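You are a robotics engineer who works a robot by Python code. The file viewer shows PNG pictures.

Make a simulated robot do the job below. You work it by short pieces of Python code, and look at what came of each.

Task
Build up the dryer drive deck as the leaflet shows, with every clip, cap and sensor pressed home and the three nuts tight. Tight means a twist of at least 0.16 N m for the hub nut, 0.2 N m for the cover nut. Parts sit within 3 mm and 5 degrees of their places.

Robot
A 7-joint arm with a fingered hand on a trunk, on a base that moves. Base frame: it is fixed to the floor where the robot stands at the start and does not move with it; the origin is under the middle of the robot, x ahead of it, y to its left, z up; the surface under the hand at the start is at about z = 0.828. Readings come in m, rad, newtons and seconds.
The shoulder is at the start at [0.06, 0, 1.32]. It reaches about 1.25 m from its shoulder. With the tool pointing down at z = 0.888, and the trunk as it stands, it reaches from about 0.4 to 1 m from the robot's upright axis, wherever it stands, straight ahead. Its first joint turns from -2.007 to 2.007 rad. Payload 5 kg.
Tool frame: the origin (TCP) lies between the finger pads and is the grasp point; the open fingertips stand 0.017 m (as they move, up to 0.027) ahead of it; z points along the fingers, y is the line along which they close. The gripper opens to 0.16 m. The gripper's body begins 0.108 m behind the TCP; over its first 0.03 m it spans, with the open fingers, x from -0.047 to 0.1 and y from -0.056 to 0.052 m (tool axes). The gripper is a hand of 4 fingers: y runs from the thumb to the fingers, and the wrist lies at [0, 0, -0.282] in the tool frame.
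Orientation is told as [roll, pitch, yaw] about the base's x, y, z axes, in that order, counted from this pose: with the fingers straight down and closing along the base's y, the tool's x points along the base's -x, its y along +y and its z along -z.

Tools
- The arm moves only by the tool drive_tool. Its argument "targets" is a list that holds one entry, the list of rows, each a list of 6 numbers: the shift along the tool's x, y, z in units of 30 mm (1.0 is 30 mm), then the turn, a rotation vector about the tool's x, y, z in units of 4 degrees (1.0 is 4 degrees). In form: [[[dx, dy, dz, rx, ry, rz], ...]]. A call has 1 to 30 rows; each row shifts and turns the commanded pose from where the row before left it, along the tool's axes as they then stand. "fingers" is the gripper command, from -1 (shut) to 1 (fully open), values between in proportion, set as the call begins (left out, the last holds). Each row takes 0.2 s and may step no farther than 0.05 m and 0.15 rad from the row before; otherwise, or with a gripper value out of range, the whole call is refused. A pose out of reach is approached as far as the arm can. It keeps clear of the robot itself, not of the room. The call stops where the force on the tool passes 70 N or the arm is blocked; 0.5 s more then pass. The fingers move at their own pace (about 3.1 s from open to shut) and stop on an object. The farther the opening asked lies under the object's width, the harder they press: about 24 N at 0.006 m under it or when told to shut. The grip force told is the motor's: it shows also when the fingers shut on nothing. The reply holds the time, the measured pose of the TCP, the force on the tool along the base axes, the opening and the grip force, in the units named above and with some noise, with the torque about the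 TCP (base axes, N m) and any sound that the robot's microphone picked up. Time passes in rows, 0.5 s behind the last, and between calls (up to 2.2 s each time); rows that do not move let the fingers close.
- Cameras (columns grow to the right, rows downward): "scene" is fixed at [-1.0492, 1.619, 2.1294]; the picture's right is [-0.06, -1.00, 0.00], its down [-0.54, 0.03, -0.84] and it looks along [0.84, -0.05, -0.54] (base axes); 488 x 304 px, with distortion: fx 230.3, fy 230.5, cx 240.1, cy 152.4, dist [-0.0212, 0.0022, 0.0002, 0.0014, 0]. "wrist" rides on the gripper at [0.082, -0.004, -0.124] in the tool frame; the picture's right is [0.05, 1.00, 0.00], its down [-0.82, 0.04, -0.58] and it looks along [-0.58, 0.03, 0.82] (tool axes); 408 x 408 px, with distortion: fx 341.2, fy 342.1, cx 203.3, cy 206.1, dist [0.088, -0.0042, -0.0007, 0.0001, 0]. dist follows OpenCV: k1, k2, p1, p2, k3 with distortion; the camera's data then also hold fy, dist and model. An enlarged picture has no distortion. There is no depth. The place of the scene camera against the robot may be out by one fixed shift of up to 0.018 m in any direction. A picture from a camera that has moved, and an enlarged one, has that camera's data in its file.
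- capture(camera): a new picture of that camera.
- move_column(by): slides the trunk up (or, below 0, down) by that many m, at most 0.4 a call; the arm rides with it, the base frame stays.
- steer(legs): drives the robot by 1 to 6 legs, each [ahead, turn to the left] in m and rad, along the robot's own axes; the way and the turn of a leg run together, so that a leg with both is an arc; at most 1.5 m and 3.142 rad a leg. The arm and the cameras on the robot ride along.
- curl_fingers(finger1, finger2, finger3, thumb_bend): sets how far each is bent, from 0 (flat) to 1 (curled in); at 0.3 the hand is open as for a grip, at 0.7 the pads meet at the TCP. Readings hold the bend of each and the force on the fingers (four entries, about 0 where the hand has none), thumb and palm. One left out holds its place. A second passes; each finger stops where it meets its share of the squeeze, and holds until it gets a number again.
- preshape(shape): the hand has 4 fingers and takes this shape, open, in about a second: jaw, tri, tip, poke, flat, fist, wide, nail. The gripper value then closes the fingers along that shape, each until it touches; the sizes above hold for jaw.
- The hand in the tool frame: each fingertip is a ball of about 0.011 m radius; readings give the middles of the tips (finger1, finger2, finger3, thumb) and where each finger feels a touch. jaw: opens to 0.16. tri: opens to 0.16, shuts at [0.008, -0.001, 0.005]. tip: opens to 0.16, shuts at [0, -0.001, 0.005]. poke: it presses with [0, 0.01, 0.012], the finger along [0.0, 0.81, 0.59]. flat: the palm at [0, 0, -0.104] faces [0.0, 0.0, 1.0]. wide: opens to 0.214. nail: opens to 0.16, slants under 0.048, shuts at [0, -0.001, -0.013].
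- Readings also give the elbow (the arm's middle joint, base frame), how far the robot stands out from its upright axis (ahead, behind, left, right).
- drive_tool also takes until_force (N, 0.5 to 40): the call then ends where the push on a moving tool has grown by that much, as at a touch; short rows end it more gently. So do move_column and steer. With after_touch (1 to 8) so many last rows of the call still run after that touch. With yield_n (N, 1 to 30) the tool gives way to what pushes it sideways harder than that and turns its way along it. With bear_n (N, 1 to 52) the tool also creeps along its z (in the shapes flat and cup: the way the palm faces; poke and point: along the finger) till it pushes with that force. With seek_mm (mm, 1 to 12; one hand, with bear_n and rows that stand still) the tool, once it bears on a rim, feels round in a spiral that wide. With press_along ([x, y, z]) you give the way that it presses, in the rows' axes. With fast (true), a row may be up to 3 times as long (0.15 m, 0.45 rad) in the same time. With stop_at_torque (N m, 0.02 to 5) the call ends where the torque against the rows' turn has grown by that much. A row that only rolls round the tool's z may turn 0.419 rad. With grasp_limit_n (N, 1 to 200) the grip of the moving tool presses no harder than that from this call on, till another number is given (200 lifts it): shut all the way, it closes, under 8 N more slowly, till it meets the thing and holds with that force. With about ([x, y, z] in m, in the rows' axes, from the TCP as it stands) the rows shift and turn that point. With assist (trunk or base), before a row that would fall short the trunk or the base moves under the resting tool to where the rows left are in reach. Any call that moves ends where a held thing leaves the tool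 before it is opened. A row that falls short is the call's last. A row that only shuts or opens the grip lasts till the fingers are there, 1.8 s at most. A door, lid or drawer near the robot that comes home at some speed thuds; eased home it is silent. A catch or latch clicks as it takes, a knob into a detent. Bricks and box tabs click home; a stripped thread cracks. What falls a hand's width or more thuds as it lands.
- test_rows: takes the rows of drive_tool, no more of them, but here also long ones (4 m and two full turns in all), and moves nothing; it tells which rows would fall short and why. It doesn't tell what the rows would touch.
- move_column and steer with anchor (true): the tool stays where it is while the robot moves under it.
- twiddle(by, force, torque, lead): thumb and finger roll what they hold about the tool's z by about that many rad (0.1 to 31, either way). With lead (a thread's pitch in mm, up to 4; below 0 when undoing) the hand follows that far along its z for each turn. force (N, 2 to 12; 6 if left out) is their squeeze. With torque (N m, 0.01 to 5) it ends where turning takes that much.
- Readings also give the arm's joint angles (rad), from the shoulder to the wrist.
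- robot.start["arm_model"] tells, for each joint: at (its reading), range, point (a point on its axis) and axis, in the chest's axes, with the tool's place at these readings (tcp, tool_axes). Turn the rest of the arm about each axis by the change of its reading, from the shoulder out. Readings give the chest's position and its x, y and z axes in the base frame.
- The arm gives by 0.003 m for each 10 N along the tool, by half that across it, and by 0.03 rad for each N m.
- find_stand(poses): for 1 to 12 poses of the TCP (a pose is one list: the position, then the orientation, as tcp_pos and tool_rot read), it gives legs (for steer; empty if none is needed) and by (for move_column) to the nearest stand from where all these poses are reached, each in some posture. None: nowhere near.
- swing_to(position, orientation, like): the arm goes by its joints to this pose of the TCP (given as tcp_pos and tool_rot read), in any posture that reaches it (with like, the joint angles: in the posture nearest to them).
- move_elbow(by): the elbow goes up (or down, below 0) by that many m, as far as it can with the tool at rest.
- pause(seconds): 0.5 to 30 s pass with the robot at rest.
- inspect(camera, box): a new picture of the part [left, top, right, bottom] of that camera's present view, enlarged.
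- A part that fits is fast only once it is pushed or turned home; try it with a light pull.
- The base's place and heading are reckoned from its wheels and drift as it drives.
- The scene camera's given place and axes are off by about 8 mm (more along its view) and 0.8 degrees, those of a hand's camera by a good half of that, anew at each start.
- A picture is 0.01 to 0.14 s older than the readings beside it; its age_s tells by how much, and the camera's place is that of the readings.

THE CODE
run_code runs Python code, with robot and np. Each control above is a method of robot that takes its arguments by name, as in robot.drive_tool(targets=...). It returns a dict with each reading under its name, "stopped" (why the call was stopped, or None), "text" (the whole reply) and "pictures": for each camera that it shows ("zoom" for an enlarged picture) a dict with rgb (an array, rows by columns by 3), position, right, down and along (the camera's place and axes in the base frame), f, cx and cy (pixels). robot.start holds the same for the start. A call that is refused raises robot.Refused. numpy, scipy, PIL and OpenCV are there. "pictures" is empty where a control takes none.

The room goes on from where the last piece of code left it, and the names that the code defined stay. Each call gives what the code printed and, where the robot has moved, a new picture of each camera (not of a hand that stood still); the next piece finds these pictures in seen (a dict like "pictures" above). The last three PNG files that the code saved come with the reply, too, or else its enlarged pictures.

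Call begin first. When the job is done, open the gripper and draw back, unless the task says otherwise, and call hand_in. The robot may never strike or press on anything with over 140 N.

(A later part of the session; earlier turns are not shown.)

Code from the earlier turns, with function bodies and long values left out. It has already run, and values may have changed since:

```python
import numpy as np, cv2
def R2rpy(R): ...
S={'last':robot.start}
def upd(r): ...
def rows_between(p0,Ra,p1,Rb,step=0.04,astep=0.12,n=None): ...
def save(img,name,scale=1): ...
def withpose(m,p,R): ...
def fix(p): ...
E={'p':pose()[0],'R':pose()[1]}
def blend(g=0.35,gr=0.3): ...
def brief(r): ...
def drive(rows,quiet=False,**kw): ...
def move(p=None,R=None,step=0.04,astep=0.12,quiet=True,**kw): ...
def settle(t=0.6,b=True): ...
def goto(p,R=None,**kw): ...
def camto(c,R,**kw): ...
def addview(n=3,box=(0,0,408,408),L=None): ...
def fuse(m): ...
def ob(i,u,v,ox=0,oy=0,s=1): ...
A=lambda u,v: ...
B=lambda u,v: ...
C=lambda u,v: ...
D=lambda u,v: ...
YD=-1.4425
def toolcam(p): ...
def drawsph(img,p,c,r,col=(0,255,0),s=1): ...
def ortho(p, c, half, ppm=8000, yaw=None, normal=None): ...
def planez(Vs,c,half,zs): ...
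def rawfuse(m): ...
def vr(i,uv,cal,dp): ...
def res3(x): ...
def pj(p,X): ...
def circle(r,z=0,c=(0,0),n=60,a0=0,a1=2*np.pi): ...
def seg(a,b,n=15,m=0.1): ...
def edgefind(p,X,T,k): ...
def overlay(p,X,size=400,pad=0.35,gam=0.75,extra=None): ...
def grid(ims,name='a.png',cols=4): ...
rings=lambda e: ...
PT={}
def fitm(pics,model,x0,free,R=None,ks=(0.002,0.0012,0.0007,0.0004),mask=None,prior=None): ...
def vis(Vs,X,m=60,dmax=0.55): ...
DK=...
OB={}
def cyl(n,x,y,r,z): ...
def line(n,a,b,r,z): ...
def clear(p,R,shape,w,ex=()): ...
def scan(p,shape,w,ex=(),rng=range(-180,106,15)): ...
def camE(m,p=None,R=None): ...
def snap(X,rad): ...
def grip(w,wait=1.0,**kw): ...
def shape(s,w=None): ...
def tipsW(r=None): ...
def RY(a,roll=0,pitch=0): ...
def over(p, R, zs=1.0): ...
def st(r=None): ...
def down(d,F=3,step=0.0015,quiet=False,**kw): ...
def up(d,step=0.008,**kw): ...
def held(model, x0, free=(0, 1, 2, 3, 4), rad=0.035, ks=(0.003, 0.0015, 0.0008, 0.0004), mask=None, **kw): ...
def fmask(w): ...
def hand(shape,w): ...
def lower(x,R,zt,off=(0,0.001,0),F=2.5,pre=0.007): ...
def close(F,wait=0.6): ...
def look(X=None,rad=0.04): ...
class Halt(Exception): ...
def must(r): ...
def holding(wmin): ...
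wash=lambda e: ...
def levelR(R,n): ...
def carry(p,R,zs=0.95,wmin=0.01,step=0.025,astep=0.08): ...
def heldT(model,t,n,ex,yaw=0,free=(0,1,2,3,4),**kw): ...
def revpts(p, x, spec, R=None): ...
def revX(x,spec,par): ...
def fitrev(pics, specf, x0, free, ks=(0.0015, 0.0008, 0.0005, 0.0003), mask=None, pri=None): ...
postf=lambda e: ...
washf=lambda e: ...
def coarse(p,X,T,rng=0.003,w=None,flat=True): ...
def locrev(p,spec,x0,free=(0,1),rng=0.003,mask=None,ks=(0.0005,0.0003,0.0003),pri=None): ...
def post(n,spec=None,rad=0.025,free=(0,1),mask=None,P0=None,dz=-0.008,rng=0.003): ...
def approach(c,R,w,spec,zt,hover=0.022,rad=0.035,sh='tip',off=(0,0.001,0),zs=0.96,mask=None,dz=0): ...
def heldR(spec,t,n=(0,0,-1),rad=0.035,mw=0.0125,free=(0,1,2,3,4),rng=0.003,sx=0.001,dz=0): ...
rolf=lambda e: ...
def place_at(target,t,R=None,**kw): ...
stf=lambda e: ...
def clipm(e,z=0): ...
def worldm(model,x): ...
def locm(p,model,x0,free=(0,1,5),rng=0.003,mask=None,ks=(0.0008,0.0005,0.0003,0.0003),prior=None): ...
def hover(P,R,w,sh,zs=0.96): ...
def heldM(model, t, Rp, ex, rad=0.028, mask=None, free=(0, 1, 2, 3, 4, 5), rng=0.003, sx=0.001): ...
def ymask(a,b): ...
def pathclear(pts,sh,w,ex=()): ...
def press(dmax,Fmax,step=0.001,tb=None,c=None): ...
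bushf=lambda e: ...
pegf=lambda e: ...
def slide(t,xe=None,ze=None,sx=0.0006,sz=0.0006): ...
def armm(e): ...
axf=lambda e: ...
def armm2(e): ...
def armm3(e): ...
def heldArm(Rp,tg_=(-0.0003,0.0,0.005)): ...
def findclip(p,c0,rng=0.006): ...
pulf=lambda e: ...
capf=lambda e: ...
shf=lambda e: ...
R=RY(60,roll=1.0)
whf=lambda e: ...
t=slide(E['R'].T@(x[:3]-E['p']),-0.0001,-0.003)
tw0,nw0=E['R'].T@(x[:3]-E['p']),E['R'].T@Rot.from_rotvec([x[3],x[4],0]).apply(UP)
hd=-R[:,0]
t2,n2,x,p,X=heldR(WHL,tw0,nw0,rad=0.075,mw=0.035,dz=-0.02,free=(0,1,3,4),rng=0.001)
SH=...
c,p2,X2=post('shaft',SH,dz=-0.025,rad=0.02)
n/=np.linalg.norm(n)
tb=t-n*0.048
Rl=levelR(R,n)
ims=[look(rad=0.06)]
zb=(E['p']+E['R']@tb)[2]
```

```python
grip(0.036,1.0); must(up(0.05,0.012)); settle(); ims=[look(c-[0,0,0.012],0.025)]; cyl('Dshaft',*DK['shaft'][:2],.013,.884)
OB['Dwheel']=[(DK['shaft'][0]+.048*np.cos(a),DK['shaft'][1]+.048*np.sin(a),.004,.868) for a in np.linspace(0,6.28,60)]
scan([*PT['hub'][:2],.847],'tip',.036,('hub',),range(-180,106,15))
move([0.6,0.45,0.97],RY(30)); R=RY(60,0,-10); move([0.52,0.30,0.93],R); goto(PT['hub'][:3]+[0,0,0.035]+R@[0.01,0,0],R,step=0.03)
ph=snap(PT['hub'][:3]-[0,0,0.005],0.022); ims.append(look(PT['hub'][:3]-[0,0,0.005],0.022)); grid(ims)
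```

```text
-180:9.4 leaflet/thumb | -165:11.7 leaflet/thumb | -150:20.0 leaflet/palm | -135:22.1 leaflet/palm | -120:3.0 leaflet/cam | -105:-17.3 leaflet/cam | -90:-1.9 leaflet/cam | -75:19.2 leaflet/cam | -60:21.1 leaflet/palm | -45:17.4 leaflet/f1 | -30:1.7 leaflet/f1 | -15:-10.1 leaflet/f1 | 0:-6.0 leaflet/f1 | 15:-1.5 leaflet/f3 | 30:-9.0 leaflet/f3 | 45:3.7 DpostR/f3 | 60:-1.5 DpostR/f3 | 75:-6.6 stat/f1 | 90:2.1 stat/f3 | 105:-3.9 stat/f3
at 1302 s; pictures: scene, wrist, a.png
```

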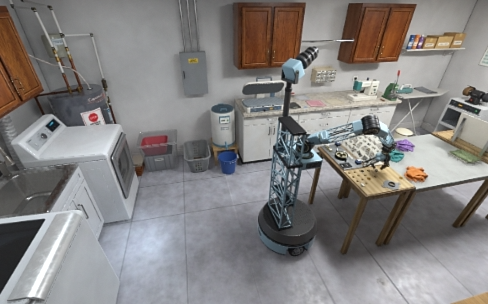

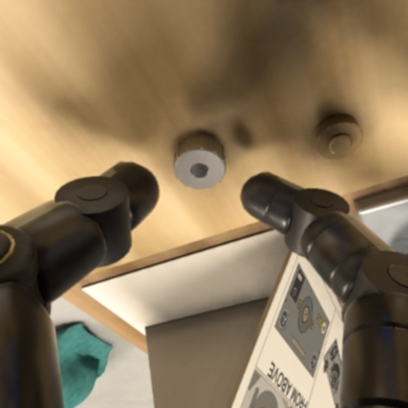

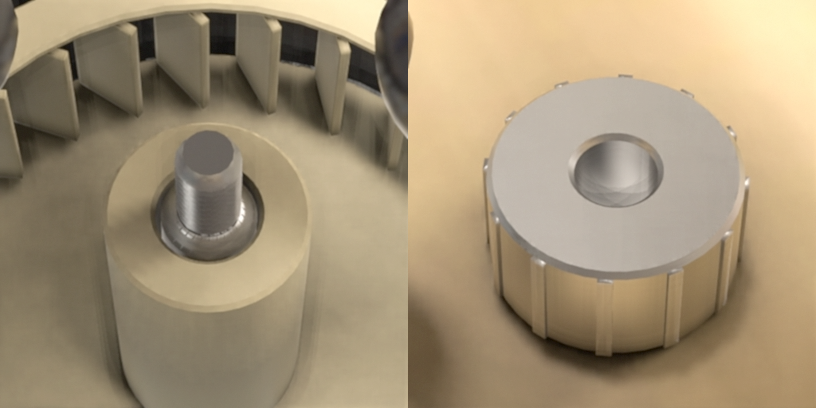

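```python
HUB=[('ring',[(0.0125,0)]),('ring',[(0.0047,0)]),('near',[(0.013,-0.0135)])]
x,Xs,q=fitrev([ph],lambda e:[('ring',[(e[0],0)]),('ring',[(e[1],0)]),('near',[(e[2],e[3])])],[*PT['hub'][:3],0,0,0.0125,0.0047,0.013,-0.0135],[0,1,5,6,8],ks=(0.0015,0.0008,0.0004,0.0003)); print(x.round(4),q)
must(move([0.48,0.30,0.94],RY(60))); must(move([0.46,0.28,0.94],RY(-45))); must(move([0.48,0.26,0.94],RY(-150)))
R=RY(-150,roll=1.5); x,p,X,q=approach(PT['hub'][:3],R,0.036,HUB,0.8465,hover=0.03,rad=0.022,dz=-0.005,zs=0.93)
ims=[overlay(p,X,408,0.2)]
if q[0]<0.5: grid(ims); raise Halt('fit')
r=lower(x,R,0.8435,F=3); close(5,1.2); holding(0.015); must(up(0.005,0.001)); settle(3,False); st(); holding(0.015)
t,n,x,p,X=heldR(HUB,[0,-0.001,0.005],rad=0.022,mw=0.0095,dz=-0.005,sx=0.0005); ims+=[overlay(p,X,408,0.3)]; grid(ims)
```

```text
[ 0.5453  0.2343  0.8421  0.      0.      0.013   0.005   0.013  -0.0145] (0.97, 146)
  off [-0.8  -0.12  0.  ] (0.85, 78) w 0.0361 q [0.133, 0.754, -0.075, 1.669, 0.052, 0.709, 0.838]
t 1317.5 pos [0.5444, 0.2349, 0.8469] rot [0.021, 0.0, 2.22] F [0.4, 0.4, 1.1] T [0.03, -0.06, 0.0] w 0.0361 g 0.0 STOP stopped in row 6: the force on the tool changed by as much as was asked; the commanded pose now lies on the row's line, as far along as the tool got
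   > touch: [-, -, -, [0.0019, -0.0336, 0.0189]]
   > stopped in row 6: the force on the tool changed by as much as was asked; the commanded pose now lies on the row's line, as far along as the tool got
  w 0.0361 g 0.0 ff [0.1, 0.0, 0.0, 0.1, 0.9, 0.0] tips [0.0007, 0.0277, 0.0053] [-0.0001, -0.0311, 0.0043] F [0.4, 0.4, 1.1] touch [None, None, None, [0.0019, -0.0336, 0.0189]] tcp [0.5444, 0.2349, 0.8469]
  w 0.0223 g 5.5 ff [0.1, 4.7, 0.0, 0.0, 5.5, 0.0] tips [0.0007, 0.0212, 0.0054] [0.0, -0.0248, 0.0034] F [0.35, 0.39, 0.64] touch [None, [0.0004, 0.013, 0.0063], None, [0.0, -0.0155, 0.008]] tcp [0.5445, 0.235, 0.847]
  w 0.0222 g 5.2 ff [0.0, 4.6, 0.0, 0.1, 4.6, 0.0] tips [0.0007, 0.0212, 0.0054] [0.0, -0.0248, 0.0034] F [-0.04, 0.17, -0.43] touch [None, [0.0, 0.0129, 0.0058], None, [0.0005, -0.0135, 0.0053]] tcp [0.5444, 0.2353, 0.8522]
  held at [ 3.21 -0.71  1.17] normal(tool) [ 0.005  0.027 -1.   ] tilt deg 1.6 (0.93, 99)
at 1325 s; pictures: scene, wrist, a.png
```

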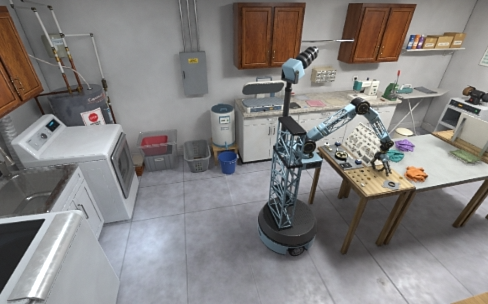

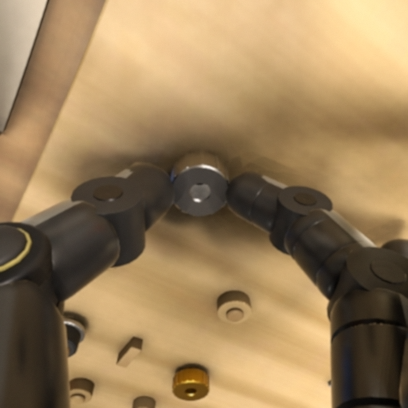

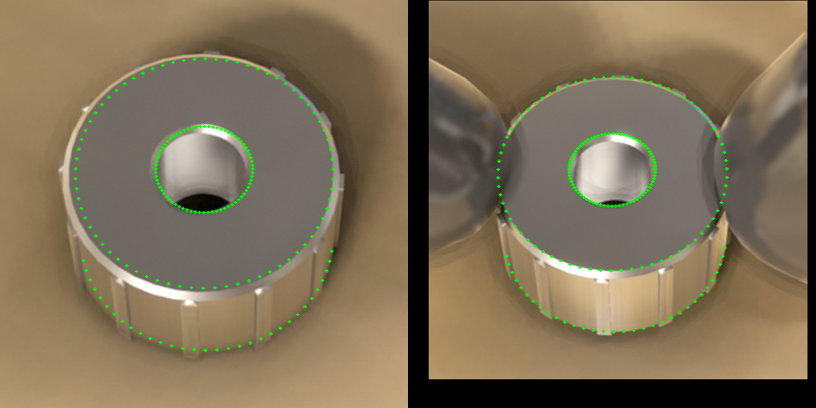

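```python
HUB=[('ring',[(0.013,0)]),('ring',[(0.005,0)]),('near',[(0.0135,-0.0138)])]; OB.pop('hub')
must(up(0.05,0.01)); holding(0.015)
pts=[([0.46,0.32,0.91],RY(-100,1)),([0.46,0.40,0.91],RY(0,1)),([0.55,0.45,0.94],RY(80,1)),([*DK['shaft'][:2],0.955],RY(80,1))]
pc=pathclear(pts,'tip',0.025); print(pc)
if pc[0]<8: raise Halt('path')
for P,R_ in pts: must(move(P,R_,step=0.025,astep=0.11)); holding(0.015)
settle(); st()
t,n,x,p,X=heldR(HUB,slide(t,0.0003,0.005),n,rad=0.022,mw=0.0095,dz=-0.005,sx=0.0005); t=slide(t,0.0003,0.005); print(t); ims=[overlay(p,X,408,0.3)]
STUD=[('solidtop',[(0.003,0),(0.004,-0.001),(0.004,-0.011)]),('near',[(0.004,-0.001)]),('ring',[(0.003,0)])]
c,p2,X2=post('shaft',STUD+[('near',[(0.0126,-0.0155)])],dz=-0.006,rad=0.02); ims.append(overlay(p2,X2,408,0.1))
tb=t-n*0.014; Rl=levelR(E['R'],n)
must(place_at(c+[0,0,0.003],tb,Rl,step=0.01)); holding(0.015)
r=down(0.012,3,step=0.0005); st(); print('bottom rel. top',(E['p']+E['R']@tb-c)*1000,S['last']['joint angles']); ims.append(look(c,0.028)); grid(ims)
```

```text
(21.9, 'leaflet', 'cam', array([0.529, 0.25 , 0.903]))
  w 0.0217 g 5.0 ff [0.0, 4.8, 0.1, 0.0, 4.6, 0.1] tips [0.0007, 0.0212, 0.0054] [0.0005, -0.0256, 0.0047] F [-0.05, 0.12, -0.56] touch [None, [-0.0004, 0.0132, 0.0055], None, [0.0008, -0.0141, 0.0063]] tcp [0.7861, 0.4676, 0.9552]
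  held at [ 0.14 -0.84  6.44] normal(tool) [-0.    -0.002 -1.   ] tilt deg 0.1 (0.93, 86)
[ 0.00084285 -0.00086826  0.00534609]
   shaft off [-0.31  0.04  0.  ] (0.81, 105)
t 1345.0 pos [0.7881, 0.4655, 0.9103] rot [0.002, -0.002, -0.048] F [1.0, 0.5, 0.4] T [0.03, -0.01, 0.0] w 0.0217 g 4.9  
   > touch: [-, [0.0004, 0.0129, 0.0076], -, [0.0012, -0.0134, 0.0059]]
  w 0.0217 g 4.9 ff [0.0, 5.0, 0.1, 0.1, 4.6, 0.0] tips [-0.0001, 0.0213, 0.0069] [0.0, -0.024, 0.0041] F [1.0, 0.5, 0.4] touch [None, [0.0004, 0.0129, 0.0076], None, [0.0012, -0.0134, 0.0059]] tcp [0.7881, 0.4655, 0.9103]
bottom rel. top [ 1.11022302e-13  0.00000000e+00 -9.00000000e+00] [0.475, 0.653, 0.904, 2.171, -0.819, 0.709, -1.955]
at 1345 s; pictures: scene, wrist, a.png
```

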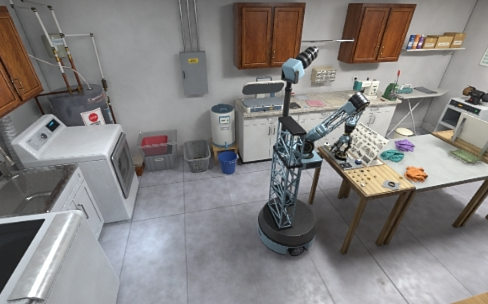

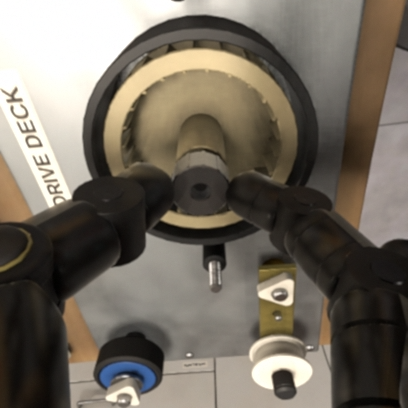

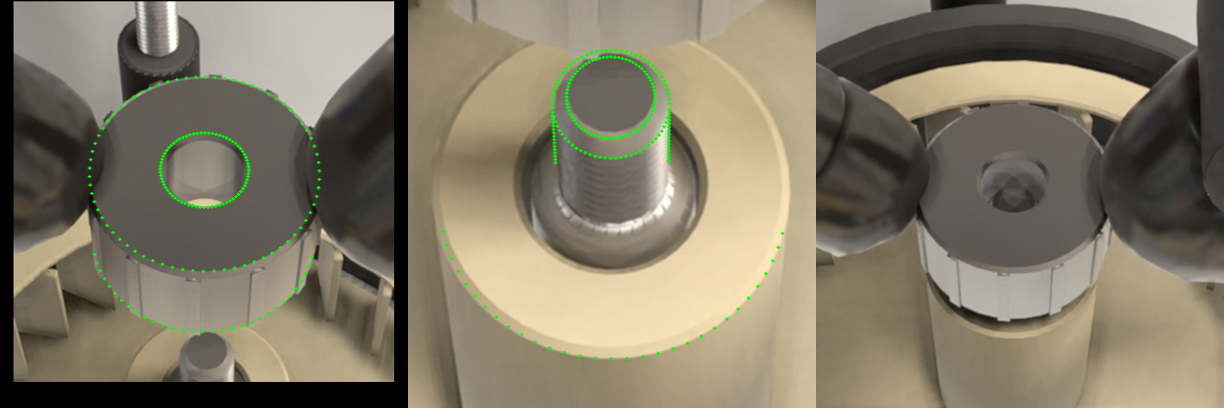

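```python
st()
print(E)
```

```text
  w 0.0217 g 4.9 ff [0.0, 5.0, 0.1, 0.1, 4.6, 0.0] tips [-0.0001, 0.0213, 0.0069] [0.0, -0.024, 0.0041] F [1.0, 0.5, 0.4] touch [None, [0.0004, 0.0129, 0.0076], None, [0.0012, -0.0134, 0.0059]] tcp [0.7881, 0.4655, 0.9103]
{'p': array([0.78826728, 0.46697552, 0.90984489]), 'R': array([[-9.98893251e-01,  4.70331978e-02,  3.89194253e-04],
       [ 4.70324002e-02,  9.98891646e-01, -1.85297335e-03],
       [-4.75914150e-04, -1.83261784e-03, -9.99998208e-01]])}
at 1345 s; pictures: none, as the robot has not moved
```

```python
r=down(0.007,3,step=0.001); st(); r=settle(0.6,False); st()
save(grid([look(rad=0.04)]),'a.png') if False else None
import inspect as _i
print(r['text'])
```

```text
t 1346.4 pos [0.7883, 0.4654, 0.9099] rot [0.002, -0.002, -0.049] F [0.4, 0.1, 1.1] T [0.01, -0.02, 0.01] w 0.0218 g 4.9 STOP stopped in row 4: the force on the tool changed by as much as was asked; the commanded pose now lies on the row's line, as far along as the tool got
   > touch: [-, [0.0006, 0.0132, 0.0064], -, [0.0007, -0.0141, 0.0057]]
   > stopped in row 4: the force on the tool changed by as much as was asked; the commanded pose now lies on the row's line, as far along as the tool got
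  w 0.0218 g 4.9 ff [0.1, 5.5, 0.0, 0.0, 5.2, 0.0] tips [0.0001, 0.021, 0.0063] [0.0, -0.024, 0.0041] F [0.4, 0.1, 1.1] touch [None, [0.0006, 0.0132, 0.0064], None, [0.0007, -0.0141, 0.0057]] tcp [0.7883, 0.4654, 0.9099]
  w 0.0218 g 5.1 ff [0.0, 5.5, 0.1, 0.0, 5.2, 0.0] tips [0.0001, 0.021, 0.0063] [0.0, -0.024, 0.0041] F [0.0, 0.3, 1.11] touch [None, [0.0008, 0.013, 0.0066], None, [0.0012, -0.0146, 0.0063]] tcp [0.7883, 0.4654, 0.9099]
time_s: 1347.0
tcp_pos: [0.7883, 0.4654, 0.9099]
tool_rot: [0.002, -0.002, -0.048]
ft_force: [-0.4, -0.1, 0.8]
mean force: [0.0, 0.3, 1.11]
ft_torque: [0.02, 0.0, 0.01]
width: 0.0218
grasp_force: 5.1
shape: tip
bend: [0.15, 0.65, 0.23, 0.64]
finger forces: [0.0, 5.5, 0.1, 0.0, 5.2, 0.0]
fingertips: [[0.03, 0.1072, -0.0002], [0.0001, 0.021, 0.0063], [-0.0304, 0.0992, 0.0022], [0.0, -0.024, 0.0041]]
touch: [-, [0.0008, 0.013, 0.0066], -, [0.0012, -0.0146, 0.0063]]
joint angles: [0.473, 0.653, 0.902, 2.169, -0.819, 0.709, -1.953]
elbow: [0.5054, 0.6299, 1.5229]
trunk travel left (down, up): [-0.497, 0.493]
robot x, y, heading: [0.5728, 1.0075, -1.426]
stands out: [0.645, 0.31, 0.365, 0.35]
chest position: [0.5723, 1.0061, 1.1427]
chest axes: [[0.142, -0.9899, 0.0], [0.9899, 0.142, -0.0001], [0.0001, 0.0, 1.0]]
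at 1347 s; pictures: scene, wrist
```

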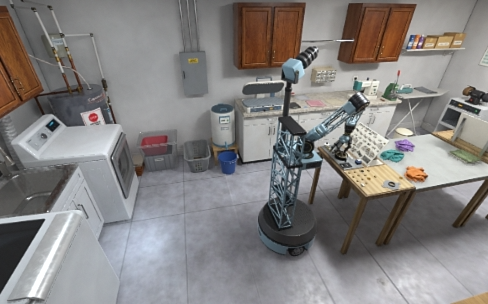

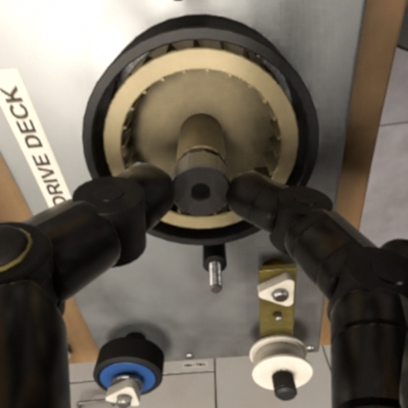

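```python
grid([look(rad=0.03)],'a.png'); print(robot.twiddle.__doc__)
```

```text
None
at 1347 s; pictures: a.png
```

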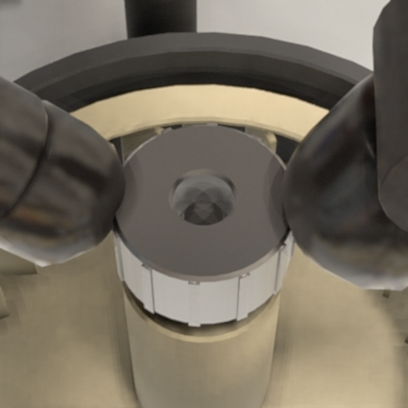

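```python
print(t,n,c)
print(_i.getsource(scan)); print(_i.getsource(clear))
for o in OB.items() if isinstance(OB,dict) else OB: print(o[0] if not isinstance(o,str) else o, end='; ')
print(); print(scan(np.array([0.788,0.466,0.905]),'tip',0.022,ex=['shaft','hub','wheel'],yaws=range(80,-260,-20)))
```

```text
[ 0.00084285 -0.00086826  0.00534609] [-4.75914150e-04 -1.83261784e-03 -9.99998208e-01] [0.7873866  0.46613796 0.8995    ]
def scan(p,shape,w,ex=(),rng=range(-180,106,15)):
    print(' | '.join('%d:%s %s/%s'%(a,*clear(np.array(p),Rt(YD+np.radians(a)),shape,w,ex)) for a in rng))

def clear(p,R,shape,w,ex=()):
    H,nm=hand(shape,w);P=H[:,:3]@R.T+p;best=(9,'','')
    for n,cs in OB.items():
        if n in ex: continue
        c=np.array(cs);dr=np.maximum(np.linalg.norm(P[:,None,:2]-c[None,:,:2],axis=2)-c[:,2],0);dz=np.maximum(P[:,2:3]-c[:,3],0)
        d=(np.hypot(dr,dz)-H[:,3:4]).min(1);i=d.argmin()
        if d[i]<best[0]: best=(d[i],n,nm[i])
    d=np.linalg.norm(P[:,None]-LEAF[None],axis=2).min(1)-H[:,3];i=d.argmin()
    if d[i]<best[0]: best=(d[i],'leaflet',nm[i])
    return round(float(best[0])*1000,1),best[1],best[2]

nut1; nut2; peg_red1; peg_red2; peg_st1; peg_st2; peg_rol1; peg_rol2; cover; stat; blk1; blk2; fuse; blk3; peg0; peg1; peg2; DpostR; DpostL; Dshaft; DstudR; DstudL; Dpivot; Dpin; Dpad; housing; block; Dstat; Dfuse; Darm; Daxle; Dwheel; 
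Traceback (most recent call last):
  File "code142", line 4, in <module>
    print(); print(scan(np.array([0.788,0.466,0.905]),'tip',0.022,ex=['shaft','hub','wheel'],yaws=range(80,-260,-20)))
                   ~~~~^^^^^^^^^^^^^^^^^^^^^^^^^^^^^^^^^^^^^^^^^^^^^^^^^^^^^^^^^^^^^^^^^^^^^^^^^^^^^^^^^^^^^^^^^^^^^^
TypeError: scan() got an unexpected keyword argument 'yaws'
at 1347 s; pictures: none, as the robot has not moved
```

```python
scan(np.array([0.788,0.466,0.905]),'tip',0.022,ex=['Dshaft'],rng=range(80,-260,-20))
tt=[0.0008,-0.001,0.0053]
r=drive([[0,0,0,0,0,2.0]]*12,bear_n=2.5,about=tt,stop_at_torque=0.15); st(); print(r['ft_torque'])
r=settle(0.6,False); st()
grid([look(rad=0.03)],'a.png')
```

```text
80:25.5 Dwheel/thumb | 60:25.6 Dwheel/thumb | 40:25.7 Dwheel/thumb | 20:9.9 DstudL/f3 | 0:20.7 DstudL/f1 | -20:9.9 DstudL/f1 | -40:25.7 Dwheel/thumb | -60:25.7 Dwheel/thumb | -80:25.7 Dwheel/thumb | -100:25.6 Dwheel/thumb | -120:25.6 Dwheel/thumb | -140:25.5 Dwheel/thumb | -160:9.3 DstudR/f3 | -180:20.3 DstudR/f1 | -200:9.4 DstudR/f1 | -220:25.4 Dwheel/thumb | -240:25.5 Dwheel/thumb
t 1349.8 pos [0.7885, 0.4652, 0.9089] rot [0.002, 0.001, -1.722] F [-0.8, -0.2, 2.2] T [0.02, 0.05, 0.02] w 0.0223 g 5.2  
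   > touch: [-, [0.002, 0.0134, 0.006], -, [0.0015, -0.0137, 0.0046]]
  w 0.0223 g 5.2 ff [0.0, 5.1, 0.1, 0.0, 6.8, 0.0] tips [0.0001, 0.021, 0.0063] [0.0, -0.024, 0.0041] F [-0.8, -0.2, 2.2] touch [None, [0.002, 0.0134, 0.006], None, [0.0015, -0.0137, 0.0046]] tcp [0.7885, 0.4652, 0.9089]
[0.02, 0.05, 0.02]
  w 0.0223 g 4.6 ff [0.0, 5.1, 0.1, 0.1, 7.0, 0.0] tips [0.0001, 0.021, 0.0063] [0.0, -0.024, 0.0041] F [-1.24, -0.29, 2.38] touch [None, [0.0017, 0.0126, 0.0061], None, [0.0006, -0.0134, 0.0052]] tcp [0.7885, 0.4653, 0.9089]
at 1350 s; pictures: scene, wrist, a.png
```

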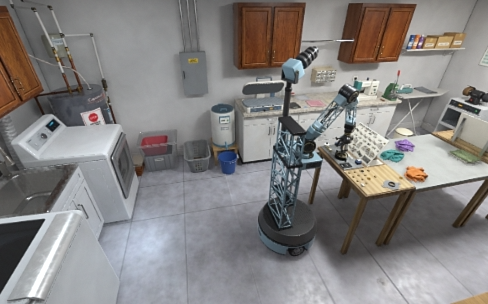

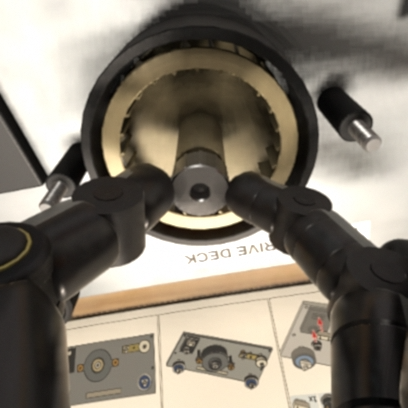

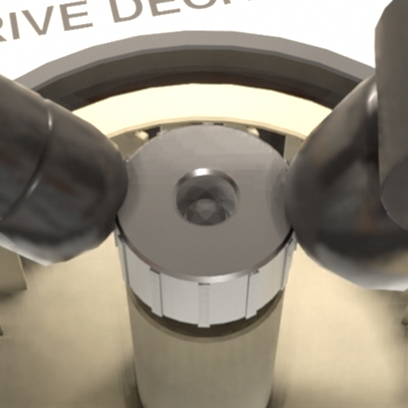

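```python
for k in range(2):
    r=drive([[0,0,0,0,0,2.0]]*12,bear_n=2.0,about=[0.0008,-0.0005,0.0053],stop_at_torque=0.12); st()
    if r['stopped']: break
r=settle(0.6,False); st(); print(r['joint angles'])
grid([look(rad=0.03)],'a.png')
```

```text
t 1353.3 pos [0.7873, 0.4655, 0.9085] rot [-0.002, 0.002, 2.885] F [0.1, 0.9, 1.6] T [0.02, 0.0, 0.02] w 0.0222 g 5.6  
   > touch: [-, [0.0006, 0.0121, 0.0062], -, [-0.0013, -0.014, 0.0054]]
  w 0.0222 g 5.6 ff [0.0, 4.7, 0.1, 0.0, 5.3, 0.0] tips [0.0, 0.0201, 0.0057] [-0.0003, -0.0247, 0.005] F [0.1, 0.9, 1.6] touch [None, [0.0006, 0.0121, 0.0062], None, [-0.0013, -0.014, 0.0054]] tcp [0.7873, 0.4655, 0.9085]
t 1356.1 pos [0.7879, 0.4662, 0.9079] rot [0.0, 0.005, 1.213] F [0.1, -0.1, -0.2] T [0.02, 0.01, 0.01] w 0.0216 g 4.7  
   > touch: [-, [0.0001, 0.0131, 0.0065], -, [0.0002, -0.013, 0.005]]
  w 0.0216 g 4.7 ff [0.0, 5.3, 0.1, 0.0, 4.7, 0.1] tips [0.0003, 0.0211, 0.0065] [0.0001, -0.0238, 0.0039] F [0.1, -0.1, -0.2] touch [None, [0.0001, 0.0131, 0.0065], None, [0.0002, -0.013, 0.005]] tcp [0.7879, 0.4662, 0.9079]
  w 0.0214 g 5.4 ff [0.1, 5.2, 0.0, 0.1, 4.7, 0.0] tips [0.0003, 0.0211, 0.0065] [0.0001, -0.0238, 0.0039] F [-0.34, 0.95, 0.52] touch [None, [0.0, 0.0126, 0.0058], None, [-0.0005, -0.0129, 0.0051]] tcp [0.788, 0.4663, 0.9079]
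[-0.6, 0.487, -0.393, 2.175, 0.351, 0.534, 2.016]
at 1357 s; pictures: scene, wrist, a.png
```

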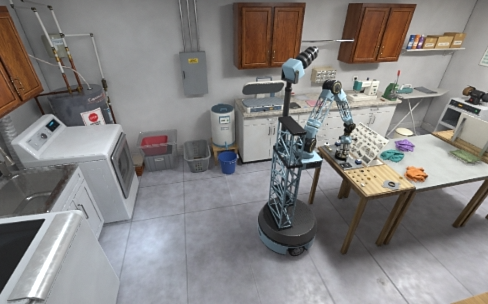

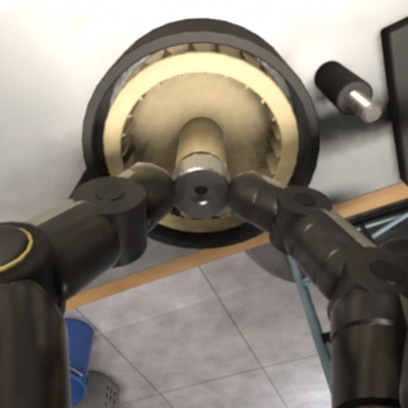

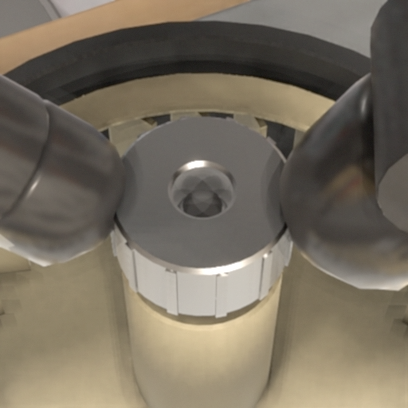

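```python
def yawrel(R=None):
    R=E['R'] if R is None else R
    a=np.degrees(R2rpy(R)[2]-YD); return (a+260)%360-260
def unwind(c,z,y1,y0=None):
    y0=yawrel() if y0 is None else y0
    n=max(1,int(np.ceil(abs(y1-y0)/6.5)));rows=[];p,R=E['p'].copy(),E['R'].copy();z0=p[2]
    for a in np.linspace(y0,y1,n+1)[1:]:
        Rn=RY(a);pn=np.array([c[0],c[1],z])+Rn@np.array([0,0.001,0])
        rows+=rows_between(p,R,pn,Rn,0.04,0.14);p,R=pn,Rn
    must(drive(rows,quiet=True)); return goto(p,R)
NC=np.array([0.788,0.4657])
grip(0.042,1.0); st(); print(yawrel())
unwind(NC,0.908,80); print(S['last']['joint angles'],S['last']['tcp_pos'])
grid([look(np.array([*NC,0.9]),rad=0.03)],'a.png')
```

```text
w 0.0404 g 0.0 ff [0.0, 0.1, 0.0, 0.0, 0.0, 0.1] tips [0.0006, 0.032, 0.0072] [-0.0003, -0.0337, 0.004] F [0.05, 0.2, 0.16] touch None tcp [0.7881, 0.4658, 0.9074]
-208.04666243952136
[0.436, 0.634, 0.857, 2.173, -0.794, 0.686, -1.974] [0.788, 0.467, 0.9077]
at 1370 s; pictures: scene, wrist, a.png
```

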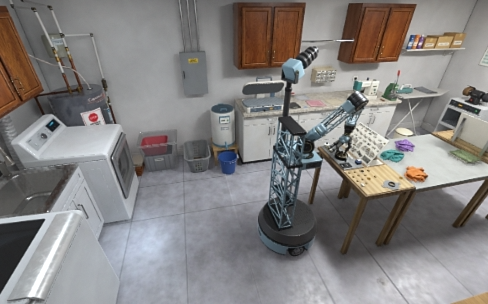

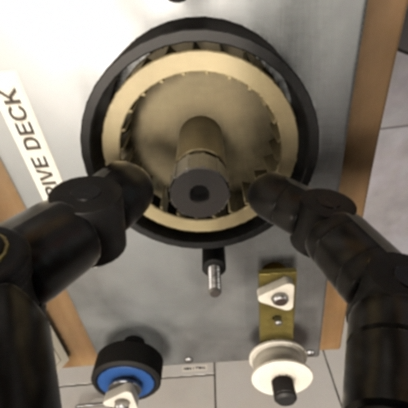

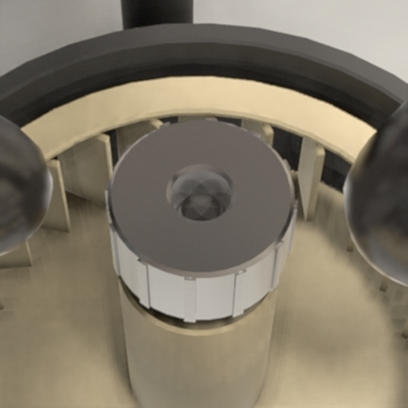

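```python
R=RY(80); move(np.array([0.788,0.4660,0.9035]),R); settle(0.5,False)
close(10,0.8)
def turn(deg,T,step=2.0,bear=1.5,ab=(0,-0.001,0.005),chunk=12):
    n=int(round(deg/4/step))
    while n>0:
        k=min(chunk,n);n-=k
        r=drive([[0,0,0,0,0,step]]*k,bear_n=bear,about=list(ab),stop_at_torque=T)
        if r['stopped']: break
    st(); return r
r=turn(288,0.1)
r=settle(0.6,False); st(); print(r['joint angles'],r['ft_torque'])
grid([look(np.array([*NC,0.9]),rad=0.03)],'a.png')
```

```text
w 0.0219 g 10.3 ff [0.0, 9.0, 0.1, 0.0, 9.2, 0.0] tips [-0.0002, 0.0208, 0.0056] [0.0002, -0.0237, 0.0043] F [-0.27, -0.32, -0.05] touch [None, [-0.0015, 0.0129, 0.0051], None, [0.0006, -0.0147, 0.0038]] tcp [0.7882, 0.4668, 0.9022]
t 1376.9 pos [0.7888, 0.466, 0.9028] rot [0.0, 0.001, -1.719] F [-3.1, 1.8, 2.4] T [-0.02, 0.03, 0.02] w 0.022 g 10.1  
   > touch: [-, [-0.0009, 0.0127, 0.0067], -, [0.001, -0.0145, 0.0033]]
t 1379.7 pos [0.7883, 0.4651, 0.901] rot [-0.004, -0.001, 2.882] F [-0.9, 0.6, 1.6] T [0.01, -0.01, 0.04] w 0.022 g 9.7  
   > touch: [-, [-0.001, 0.013, 0.0053], -, [0.001, -0.0139, 0.0038]]
t 1382.5 pos [0.7876, 0.4666, 0.9009] rot [0.004, 0.001, 1.209] F [-1.7, 1.1, 1.5] T [0.05, 0.03, 0.0] w 0.0219 g 9.9  
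   > touch: [-, [-0.0006, 0.0134, 0.0059], -, [0.0008, -0.0143, 0.0035]]
  w 0.0219 g 9.9 ff [0.0, 10.1, 0.0, 0.0, 9.0, 0.1] tips [-0.0001, 0.0213, 0.0057] [0.0002, -0.0237, 0.0043] F [-1.7, 1.1, 1.5] touch [None, [-0.0006, 0.0134, 0.0059], None, [0.0008, -0.0143, 0.0035]] tcp [0.7876, 0.4666, 0.9009]
  w 0.0219 g 10.1 ff [0.0, 9.7, 0.1, 0.0, 9.5, 0.0] tips [-0.0001, 0.0213, 0.0057] [0.0002, -0.0237, 0.0043] F [-0.08, 0.46, 2.48] touch [None, [-0.0008, 0.0129, 0.0059], None, [0.0003, -0.0139, 0.0039]] tcp [0.7875, 0.4666, 0.901]
[-0.635, 0.511, -0.438, 2.171, 0.412, 0.539, 1.958] [-0.01, 0.04, -0.01]
at 1383 s; pictures: scene, wrist, a.png
```

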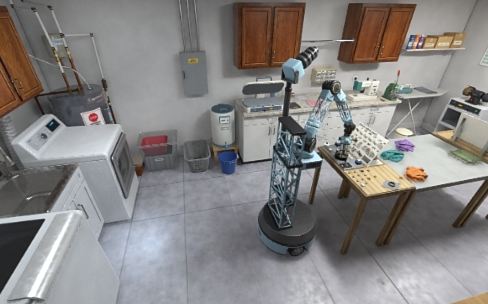

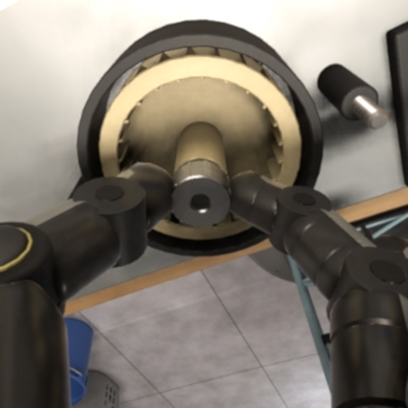

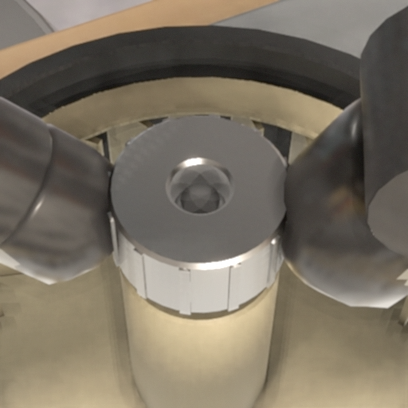

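```python
def cycle(c,F=10,T=0.1,y0=80,deg=288,dz=0.0,w=0.042):
    z=S['last']['tcp_pos'][2]+dz
    grip(w,0.8); unwind(c,z,y0); close(F,0.8); return turn(deg,T)
NC=np.array([0.788,0.4655])
for k in range(2):
    r=cycle(NC)
    if r['stopped']: break
r=settle(0.6,False); st(); print(r['joint angles'],r['ft_torque'])
grid([look(np.array([*NC,0.897]),rad=0.03)],'a.png')
```

```text
w 0.0219 g 9.9 ff [0.0, 8.8, 0.0, 0.1, 9.7, 0.0] tips [0.0005, 0.021, 0.0063] [-0.0003, -0.0233, 0.0036] F [0.18, -1.11, -0.07] touch [None, [0.0013, 0.013, 0.0055], None, [-0.0009, -0.0125, 0.0045]] tcp [0.788, 0.4662, 0.9006]
t 1403.0 pos [0.7894, 0.4662, 0.8987] rot [0.002, 0.001, -1.726] F [-1.2, 3.4, 0.1] T [0.02, -0.02, 0.0] w 0.0229 g 10.3  
   > touch: [-, [0.0009, 0.0133, 0.0062], -, [-0.0015, -0.0117, 0.0043]]
t 1405.9 pos [0.7877, 0.4659, 0.8976] rot [-0.002, -0.004, 2.882] F [2.0, 2.5, 2.5] T [0.01, -0.02, 0.0] w 0.0228 g 9.8  
   > touch: [-, [0.0001, 0.0132, 0.0064], -, [-0.0011, -0.0134, 0.0043]]
t 1408.9 pos [0.787, 0.4669, 0.8993] rot [0.0, 0.0, 1.207] F [3.2, 1.7, -0.1] T [0.01, -0.01, 0.0] w 0.0228 g 9.8  
   > touch: [-, [0.0002, 0.0128, 0.0051], -, [0.0006, -0.0138, 0.0041]]
  w 0.0228 g 9.8 ff [0.0, 8.6, 0.1, 0.0, 11.3, 0.0] tips [0.0, 0.0207, 0.0063] [0.0003, -0.0239, 0.0038] F [3.2, 1.7, -0.1] touch [None, [0.0002, 0.0128, 0.0051], None, [0.0006, -0.0138, 0.0041]] tcp [0.787, 0.4669, 0.8993]
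  w 0.0241 g 9.8 ff [0.0, 9.6, 0.1, 0.0, 7.5, 0.0] tips [0.0009, 0.0215, 0.0063] [0.0008, -0.0226, 0.0035] F [-0.09, 2.0, 0.24] touch [None, [-0.0009, 0.0136, 0.0059], None, [0.0007, -0.0128, 0.0026]] tcp [0.7876, 0.4657, 0.8974]
t 1429.3 pos [0.7896, 0.4644, 0.8972] rot [0.003, 0.003, -1.726] F [-0.2, 4.7, 1.2] T [0.0, 0.0, 0.01] w 0.0241 g 10.2  
   > touch: [-, [-0.0008, 0.012, 0.0059], -, [0.0013, -0.0147, 0.002]]
t 1432.2 pos [0.7882, 0.4634, 0.8962] rot [-0.001, 0.002, 2.879] F [-0.8, 3.0, 2.2] T [0.03, -0.02, 0.0] w 0.0238 g 10.3  
   > touch: [-, [-0.0008, 0.0111, 0.006], -, [0.0012, -0.0144, 0.004]]
t 1435.1 pos [0.7876, 0.4653, 0.8956] rot [0.0, -0.003, 1.206] F [-0.7, 3.0, 1.3] T [0.02, 0.08, 0.04] w 0.0235 g 10.2  
   > touch: [-, [-0.0015, 0.0129, 0.0055], -, [0.0011, -0.0146, 0.0032]]
  w 0.0235 g 10.2 ff [0.0, 9.2, 0.0, 0.0, 7.9, 0.1] tips [-0.0001, 0.0207, 0.0058] [0.0007, -0.0235, 0.0029] F [-0.7, 3.0, 1.3] touch [None, [-0.0015, 0.0129, 0.0055], None, [0.0011, -0.0146, 0.0032]] tcp [0.7876, 0.4653, 0.8956]
  w 0.0235 g 9.5 ff [0.0, 9.2, 0.0, 0.1, 7.9, 0.0] tips [-0.0001, 0.0207, 0.0058] [0.0007, -0.0235, 0.0029] F [-0.32, 2.97, 1.88] touch [None, [-0.001, 0.013, 0.0064], None, [0.0012, -0.0134, 0.0028]] tcp [0.7876, 0.4653, 0.8955]
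[-0.661, 0.531, -0.475, 2.171, 0.469, 0.543, 1.911] [0.01, 0.03, 0.06]
at 1436 s; pictures: scene, wrist, a.png
```

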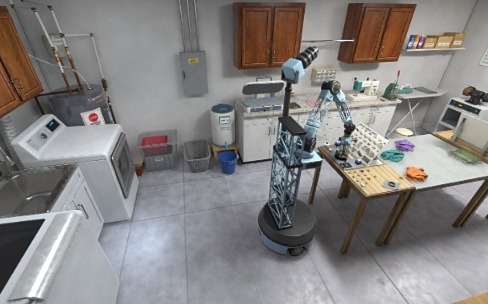

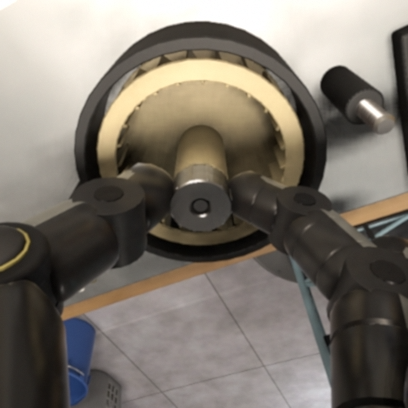

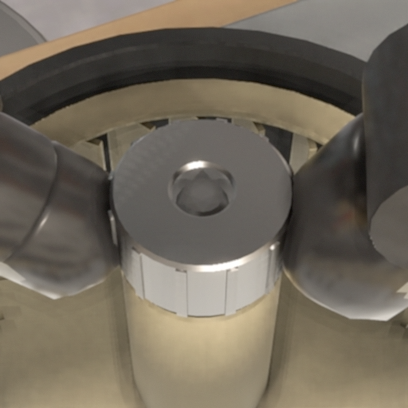

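```python
grip(0.042,0.8); unwind(NC,0.8985,20); 
def tq(n=3):
    v=[];
    for i in range(n): v.append(upd(robot.pause(seconds=0.5))['ft_torque'])
    return np.mean(v,0).round(3)
print('free',tq(4)); close(20,0.8); print('gripped',tq(3))
for k in range(8):
    r=drive([[0,0,0,0,0,0.5]]*5,quiet=True,stop_at_torque=0.2); T=tq(2); print(k,round(yawrel(),1),T,S['last']['mean force'],S['last']['width'],S['last']['touch'][1],S['last']['touch'][3])
    if r['stopped'] or T[2]>0.2: break
st(); grid([look(np.array([*NC,0.897]),rad=0.03)],'a.png')
```

```text
free [-0.005  0.002  0.01 ]
  w 0.025 g 19.9 ff [0.1, 16.5, 0.0, 0.0, 16.4, 0.0] tips [0.0001, 0.0201, 0.005] [0.0002, -0.0234, 0.0024] F [0.82, -0.35, 0.07] touch [None, [0.001, 0.013, 0.0051], None, [-0.0009, -0.0146, 0.0027]] tcp [0.7892, 0.4659, 0.8973]
gripped [ 0.017 -0.04  -0.01 ]
0 10.0 [-0.005 -0.015  0.02 ] [-0.93, 0.12, 0.18] 0.0246 [0.0008, 0.013, 0.0051] [-0.0013, -0.0133, 0.0031]
1 -0.0 [0.    0.005 0.025] [-1.03, 0.64, -0.44] 0.0245 [0.0016, 0.0122, 0.0054] [-0.0015, -0.014, 0.0024]
2 -10.0 [-0.005 -0.035  0.005] [-0.42, 0.42, 0.02] 0.0245 [0.0013, 0.0128, 0.0055] [-0.0011, -0.0138, 0.0026]
3 -20.0 [-0.025 -0.005 -0.01 ] [-1.49, -0.45, 0.05] 0.0245 [0.001, 0.0127, 0.0049] [-0.0007, -0.0142, 0.0028]
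4 -30.0 [-0.01  -0.02   0.045] [-0.93, 0.42, -0.04] 0.0244 [0.0009, 0.0131, 0.0048] [-0.0011, -0.0143, 0.0026]
5 -40.0 [-0.045 -0.025  0.03 ] [0.1, 0.75, 0.19] 0.0244 [0.0016, 0.0126, 0.0046] [-0.0003, -0.0142, 0.003]
6 -50.0 [-0.005 -0.015  0.02 ] [-0.39, 0.84, -0.03] 0.0244 [0.0005, 0.0129, 0.0046] [-0.0012, -0.0131, 0.0034]
7 -60.0 [-0.045 -0.025  0.02 ] [-0.39, 1.19, 0.11] 0.0244 [0.0006, 0.0128, 0.0035] [-0.0014, -0.014, 0.003]
  w 0.0244 g 20.4 ff [0.1, 16.1, 0.0, 0.0, 16.9, 0.1] tips [0.0001, 0.0201, 0.005] [-0.0004, -0.0233, 0.0027] F [-0.39, 1.19, 0.11] touch [None, [0.0006, 0.0128, 0.0035], None, [-0.0014, -0.014, 0.003]] tcp [0.7884, 0.4658, 0.8971]
at 1473 s; pictures: scene, wrist, a.png
```

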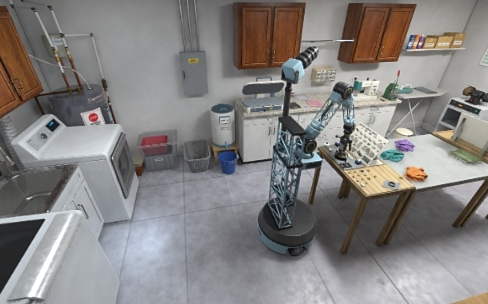

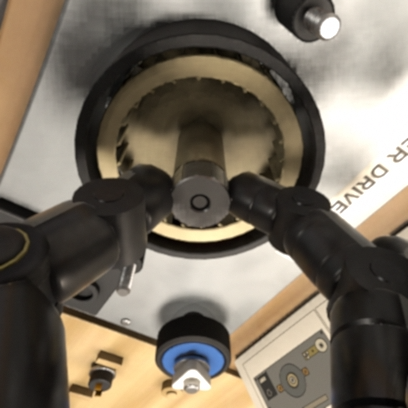

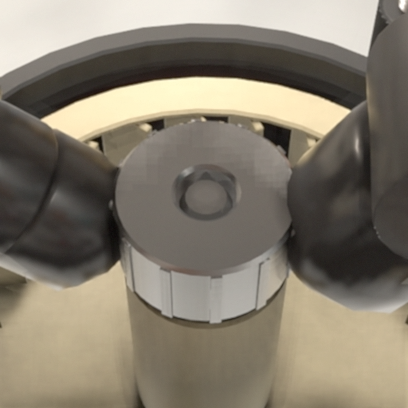

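```python
for k in range(9):
    r=drive([[0,0,0,0,0,0.5]]*8,quiet=True,stop_at_torque=0.2); T=tq(2); print(k,round(yawrel(),1),T,S['last']['mean force'],S['last']['width'],S['last']['touch'][1],S['last']['touch'][3])
    if r['stopped'] or T[2]>0.2: break
st(); print(S['last']['joint angles']); grid([look(np.array([*NC,0.897]),rad=0.03)],'a.png')
```

```text
0 -76.0 [-0.075 -0.015  0.03 ] [-1.05, -0.12, -0.23] 0.0243 [0.0016, 0.0131, 0.005] [-0.0011, -0.0137, 0.003]
1 -92.0 [-0.045  0.005  0.025] [-1.34, 0.11, 0.26] 0.0243 [0.0007, 0.0133, 0.0047] [-0.001, -0.0144, 0.0028]
2 -108.0 [-0.03   0.015  0.025] [-1.55, -0.54, 0.16] 0.0243 [0.0013, 0.0124, 0.0061] [-0.0003, -0.0142, 0.0041]
3 -124.0 [-0.065  0.055  0.03 ] [-1.47, -2.15, -0.06] 0.0243 [0.001, 0.0131, 0.0065] [-0.0002, -0.0126, 0.0029]
4 -140.0 [-0.02   0.03   0.035] [-1.04, 0.56, -0.27] 0.0243 [-0.0001, 0.0125, 0.0064] [-0.0009, -0.0138, 0.003]
5 -156.0 [-0.03   0.05   0.005] [-1.09, 0.29, -0.43] 0.0243 [0.0, 0.0125, 0.0053] [-0.0013, -0.0137, 0.0039]
6 -172.0 [0.005 0.065 0.015] [-1.27, 0.12, -0.13] 0.0242 [0.0001, 0.0131, 0.0063] [-0.0008, -0.0128, 0.0027]
7 -188.0 [-0.005  0.07   0.025] [-2.1, 0.95, -0.19] 0.0241 [0.0002, 0.0122, 0.006] [-0.0002, -0.0131, 0.0033]
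8 -204.0 [0.015 0.085 0.04 ] [-1.61, 0.19, -0.05] 0.0241 [-0.0005, 0.0129, 0.0051] [-0.0002, -0.0132, 0.003]
  w 0.0241 g 19.6 ff [0.1, 17.7, 0.0, 0.0, 15.8, 0.0] tips [-0.0005, 0.0196, 0.0059] [-0.0004, -0.0233, 0.0027] F [-1.61, 0.19, -0.05] touch [None, [-0.0005, 0.0129, 0.0051], None, [-0.0002, -0.0132, 0.003]] tcp [0.7881, 0.4662, 0.8972]
[-0.665, 0.525, -0.475, 2.173, 0.463, 0.541, 1.845]
at 1499 s; pictures: scene, wrist, a.png
```

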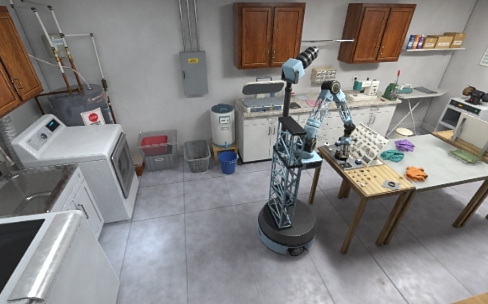

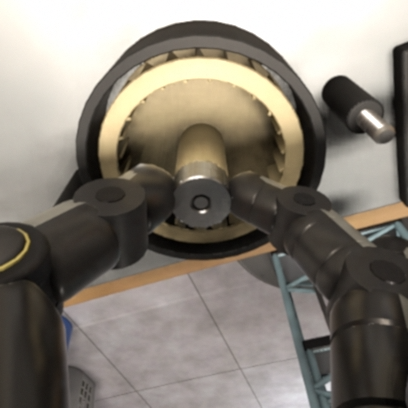

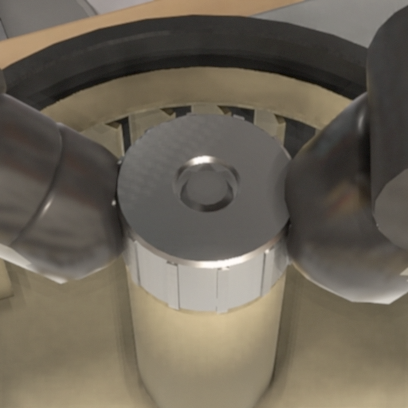

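```python
NC=np.array([0.7882,0.4657])
grip(0.042,0.8); unwind(NC,0.8985,60); close(20,0.8); print('gripped',tq(3))
ims=[]
for k in range(14):
    if k<4: ims.append(ortho(snap(np.array([*NC,0.87]),0.065),[*NC],0.866,0.065) if False else look(np.array([*NC,0.875]),rad=0.06))
    r=drive([[0,0,0,0,0,0.5]]*(2 if k<3 else 8),quiet=True,stop_at_torque=0.2); T=tq(2); print(k,round(yawrel(),1),T,S['last']['mean force'],S['last']['width'],S['last']['touch'][1],S['last']['touch'][3])
    if r['stopped'] or T[2]>0.2: break
st(); print(S['last']['joint angles']); grid(ims+[look(np.array([*NC,0.897]),rad=0.03)],'a.png',3)
```

```text
w 0.0211 g 20.0 ff [0.1, 18.4, 0.1, 0.1, 18.3, 0.1] tips [0.0002, 0.0193, 0.0058] [-0.0004, -0.0234, 0.0039] F [-0.31, -0.11, 0.22] touch [None, [-0.0005, 0.0124, 0.0058], None, [0.0014, -0.0143, 0.0032]] tcp [0.7886, 0.4668, 0.8975]
gripped [0.037 0.    0.013]
0 56.0 [0.03 0.   0.  ] [-0.41, 0.5, -0.01] 0.0211 [0.0005, 0.0116, 0.0059] [0.0011, -0.0142, 0.004]
1 52.0 [ 0.025 -0.025  0.03 ] [-0.17, 1.04, 0.08] 0.021 [-0.0004, 0.0117, 0.0069] [0.001, -0.0141, 0.0037]
2 48.0 [ 0.02  -0.01   0.045] [-0.76, -2.17, 0.05] 0.021 [0.0008, 0.0125, 0.006] [0.001, -0.0135, 0.004]
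3 32.0 [ 0.025 -0.02   0.03 ] [2.58, -0.51, -0.38] 0.0206 [-0.0003, 0.0126, 0.0068] [0.0002, -0.0145, 0.0036]
4 16.0 [ 0.03 -0.02  0.02] [-0.13, -0.47, 0.0] 0.0208 [0.0007, 0.0123, 0.0053] [0.0014, -0.0142, 0.0052]
5 -0.0 [-0.025 -0.06   0.045] [0.96, -2.81, -0.17] 0.0211 [-0.0004, 0.0121, 0.0062] [0.001, -0.0132, 0.0034]
6 -16.0 [-0.005 -0.07   0.155] [0.43, -2.77, 0.17] 0.0211 [-0.0007, 0.0133, 0.0063] [0.0003, -0.0139, 0.0041]
7 -32.0 [ 0.01  -0.05   0.255] [-1.01, -1.85, -0.35] 0.0214 [-0.0017, 0.0136, 0.0057] [0.001, -0.0134, 0.0045]
  w 0.0214 g 19.8 ff [0.0, 21.0, 0.0, 0.0, 20.6, 0.0] tips [0.0, 0.0204, 0.0056] [0.0005, -0.0226, 0.0033] F [-1.01, -1.85, -0.35] touch [None, [-0.0017, 0.0136, 0.0057], None, [0.001, -0.0134, 0.0045]] tcp [0.7893, 0.4663, 0.8991]
[-0.007, 0.492, 0.298, 2.176, -0.284, 0.506, -0.485]
at 1536 s; pictures: scene, wrist, a.png
```

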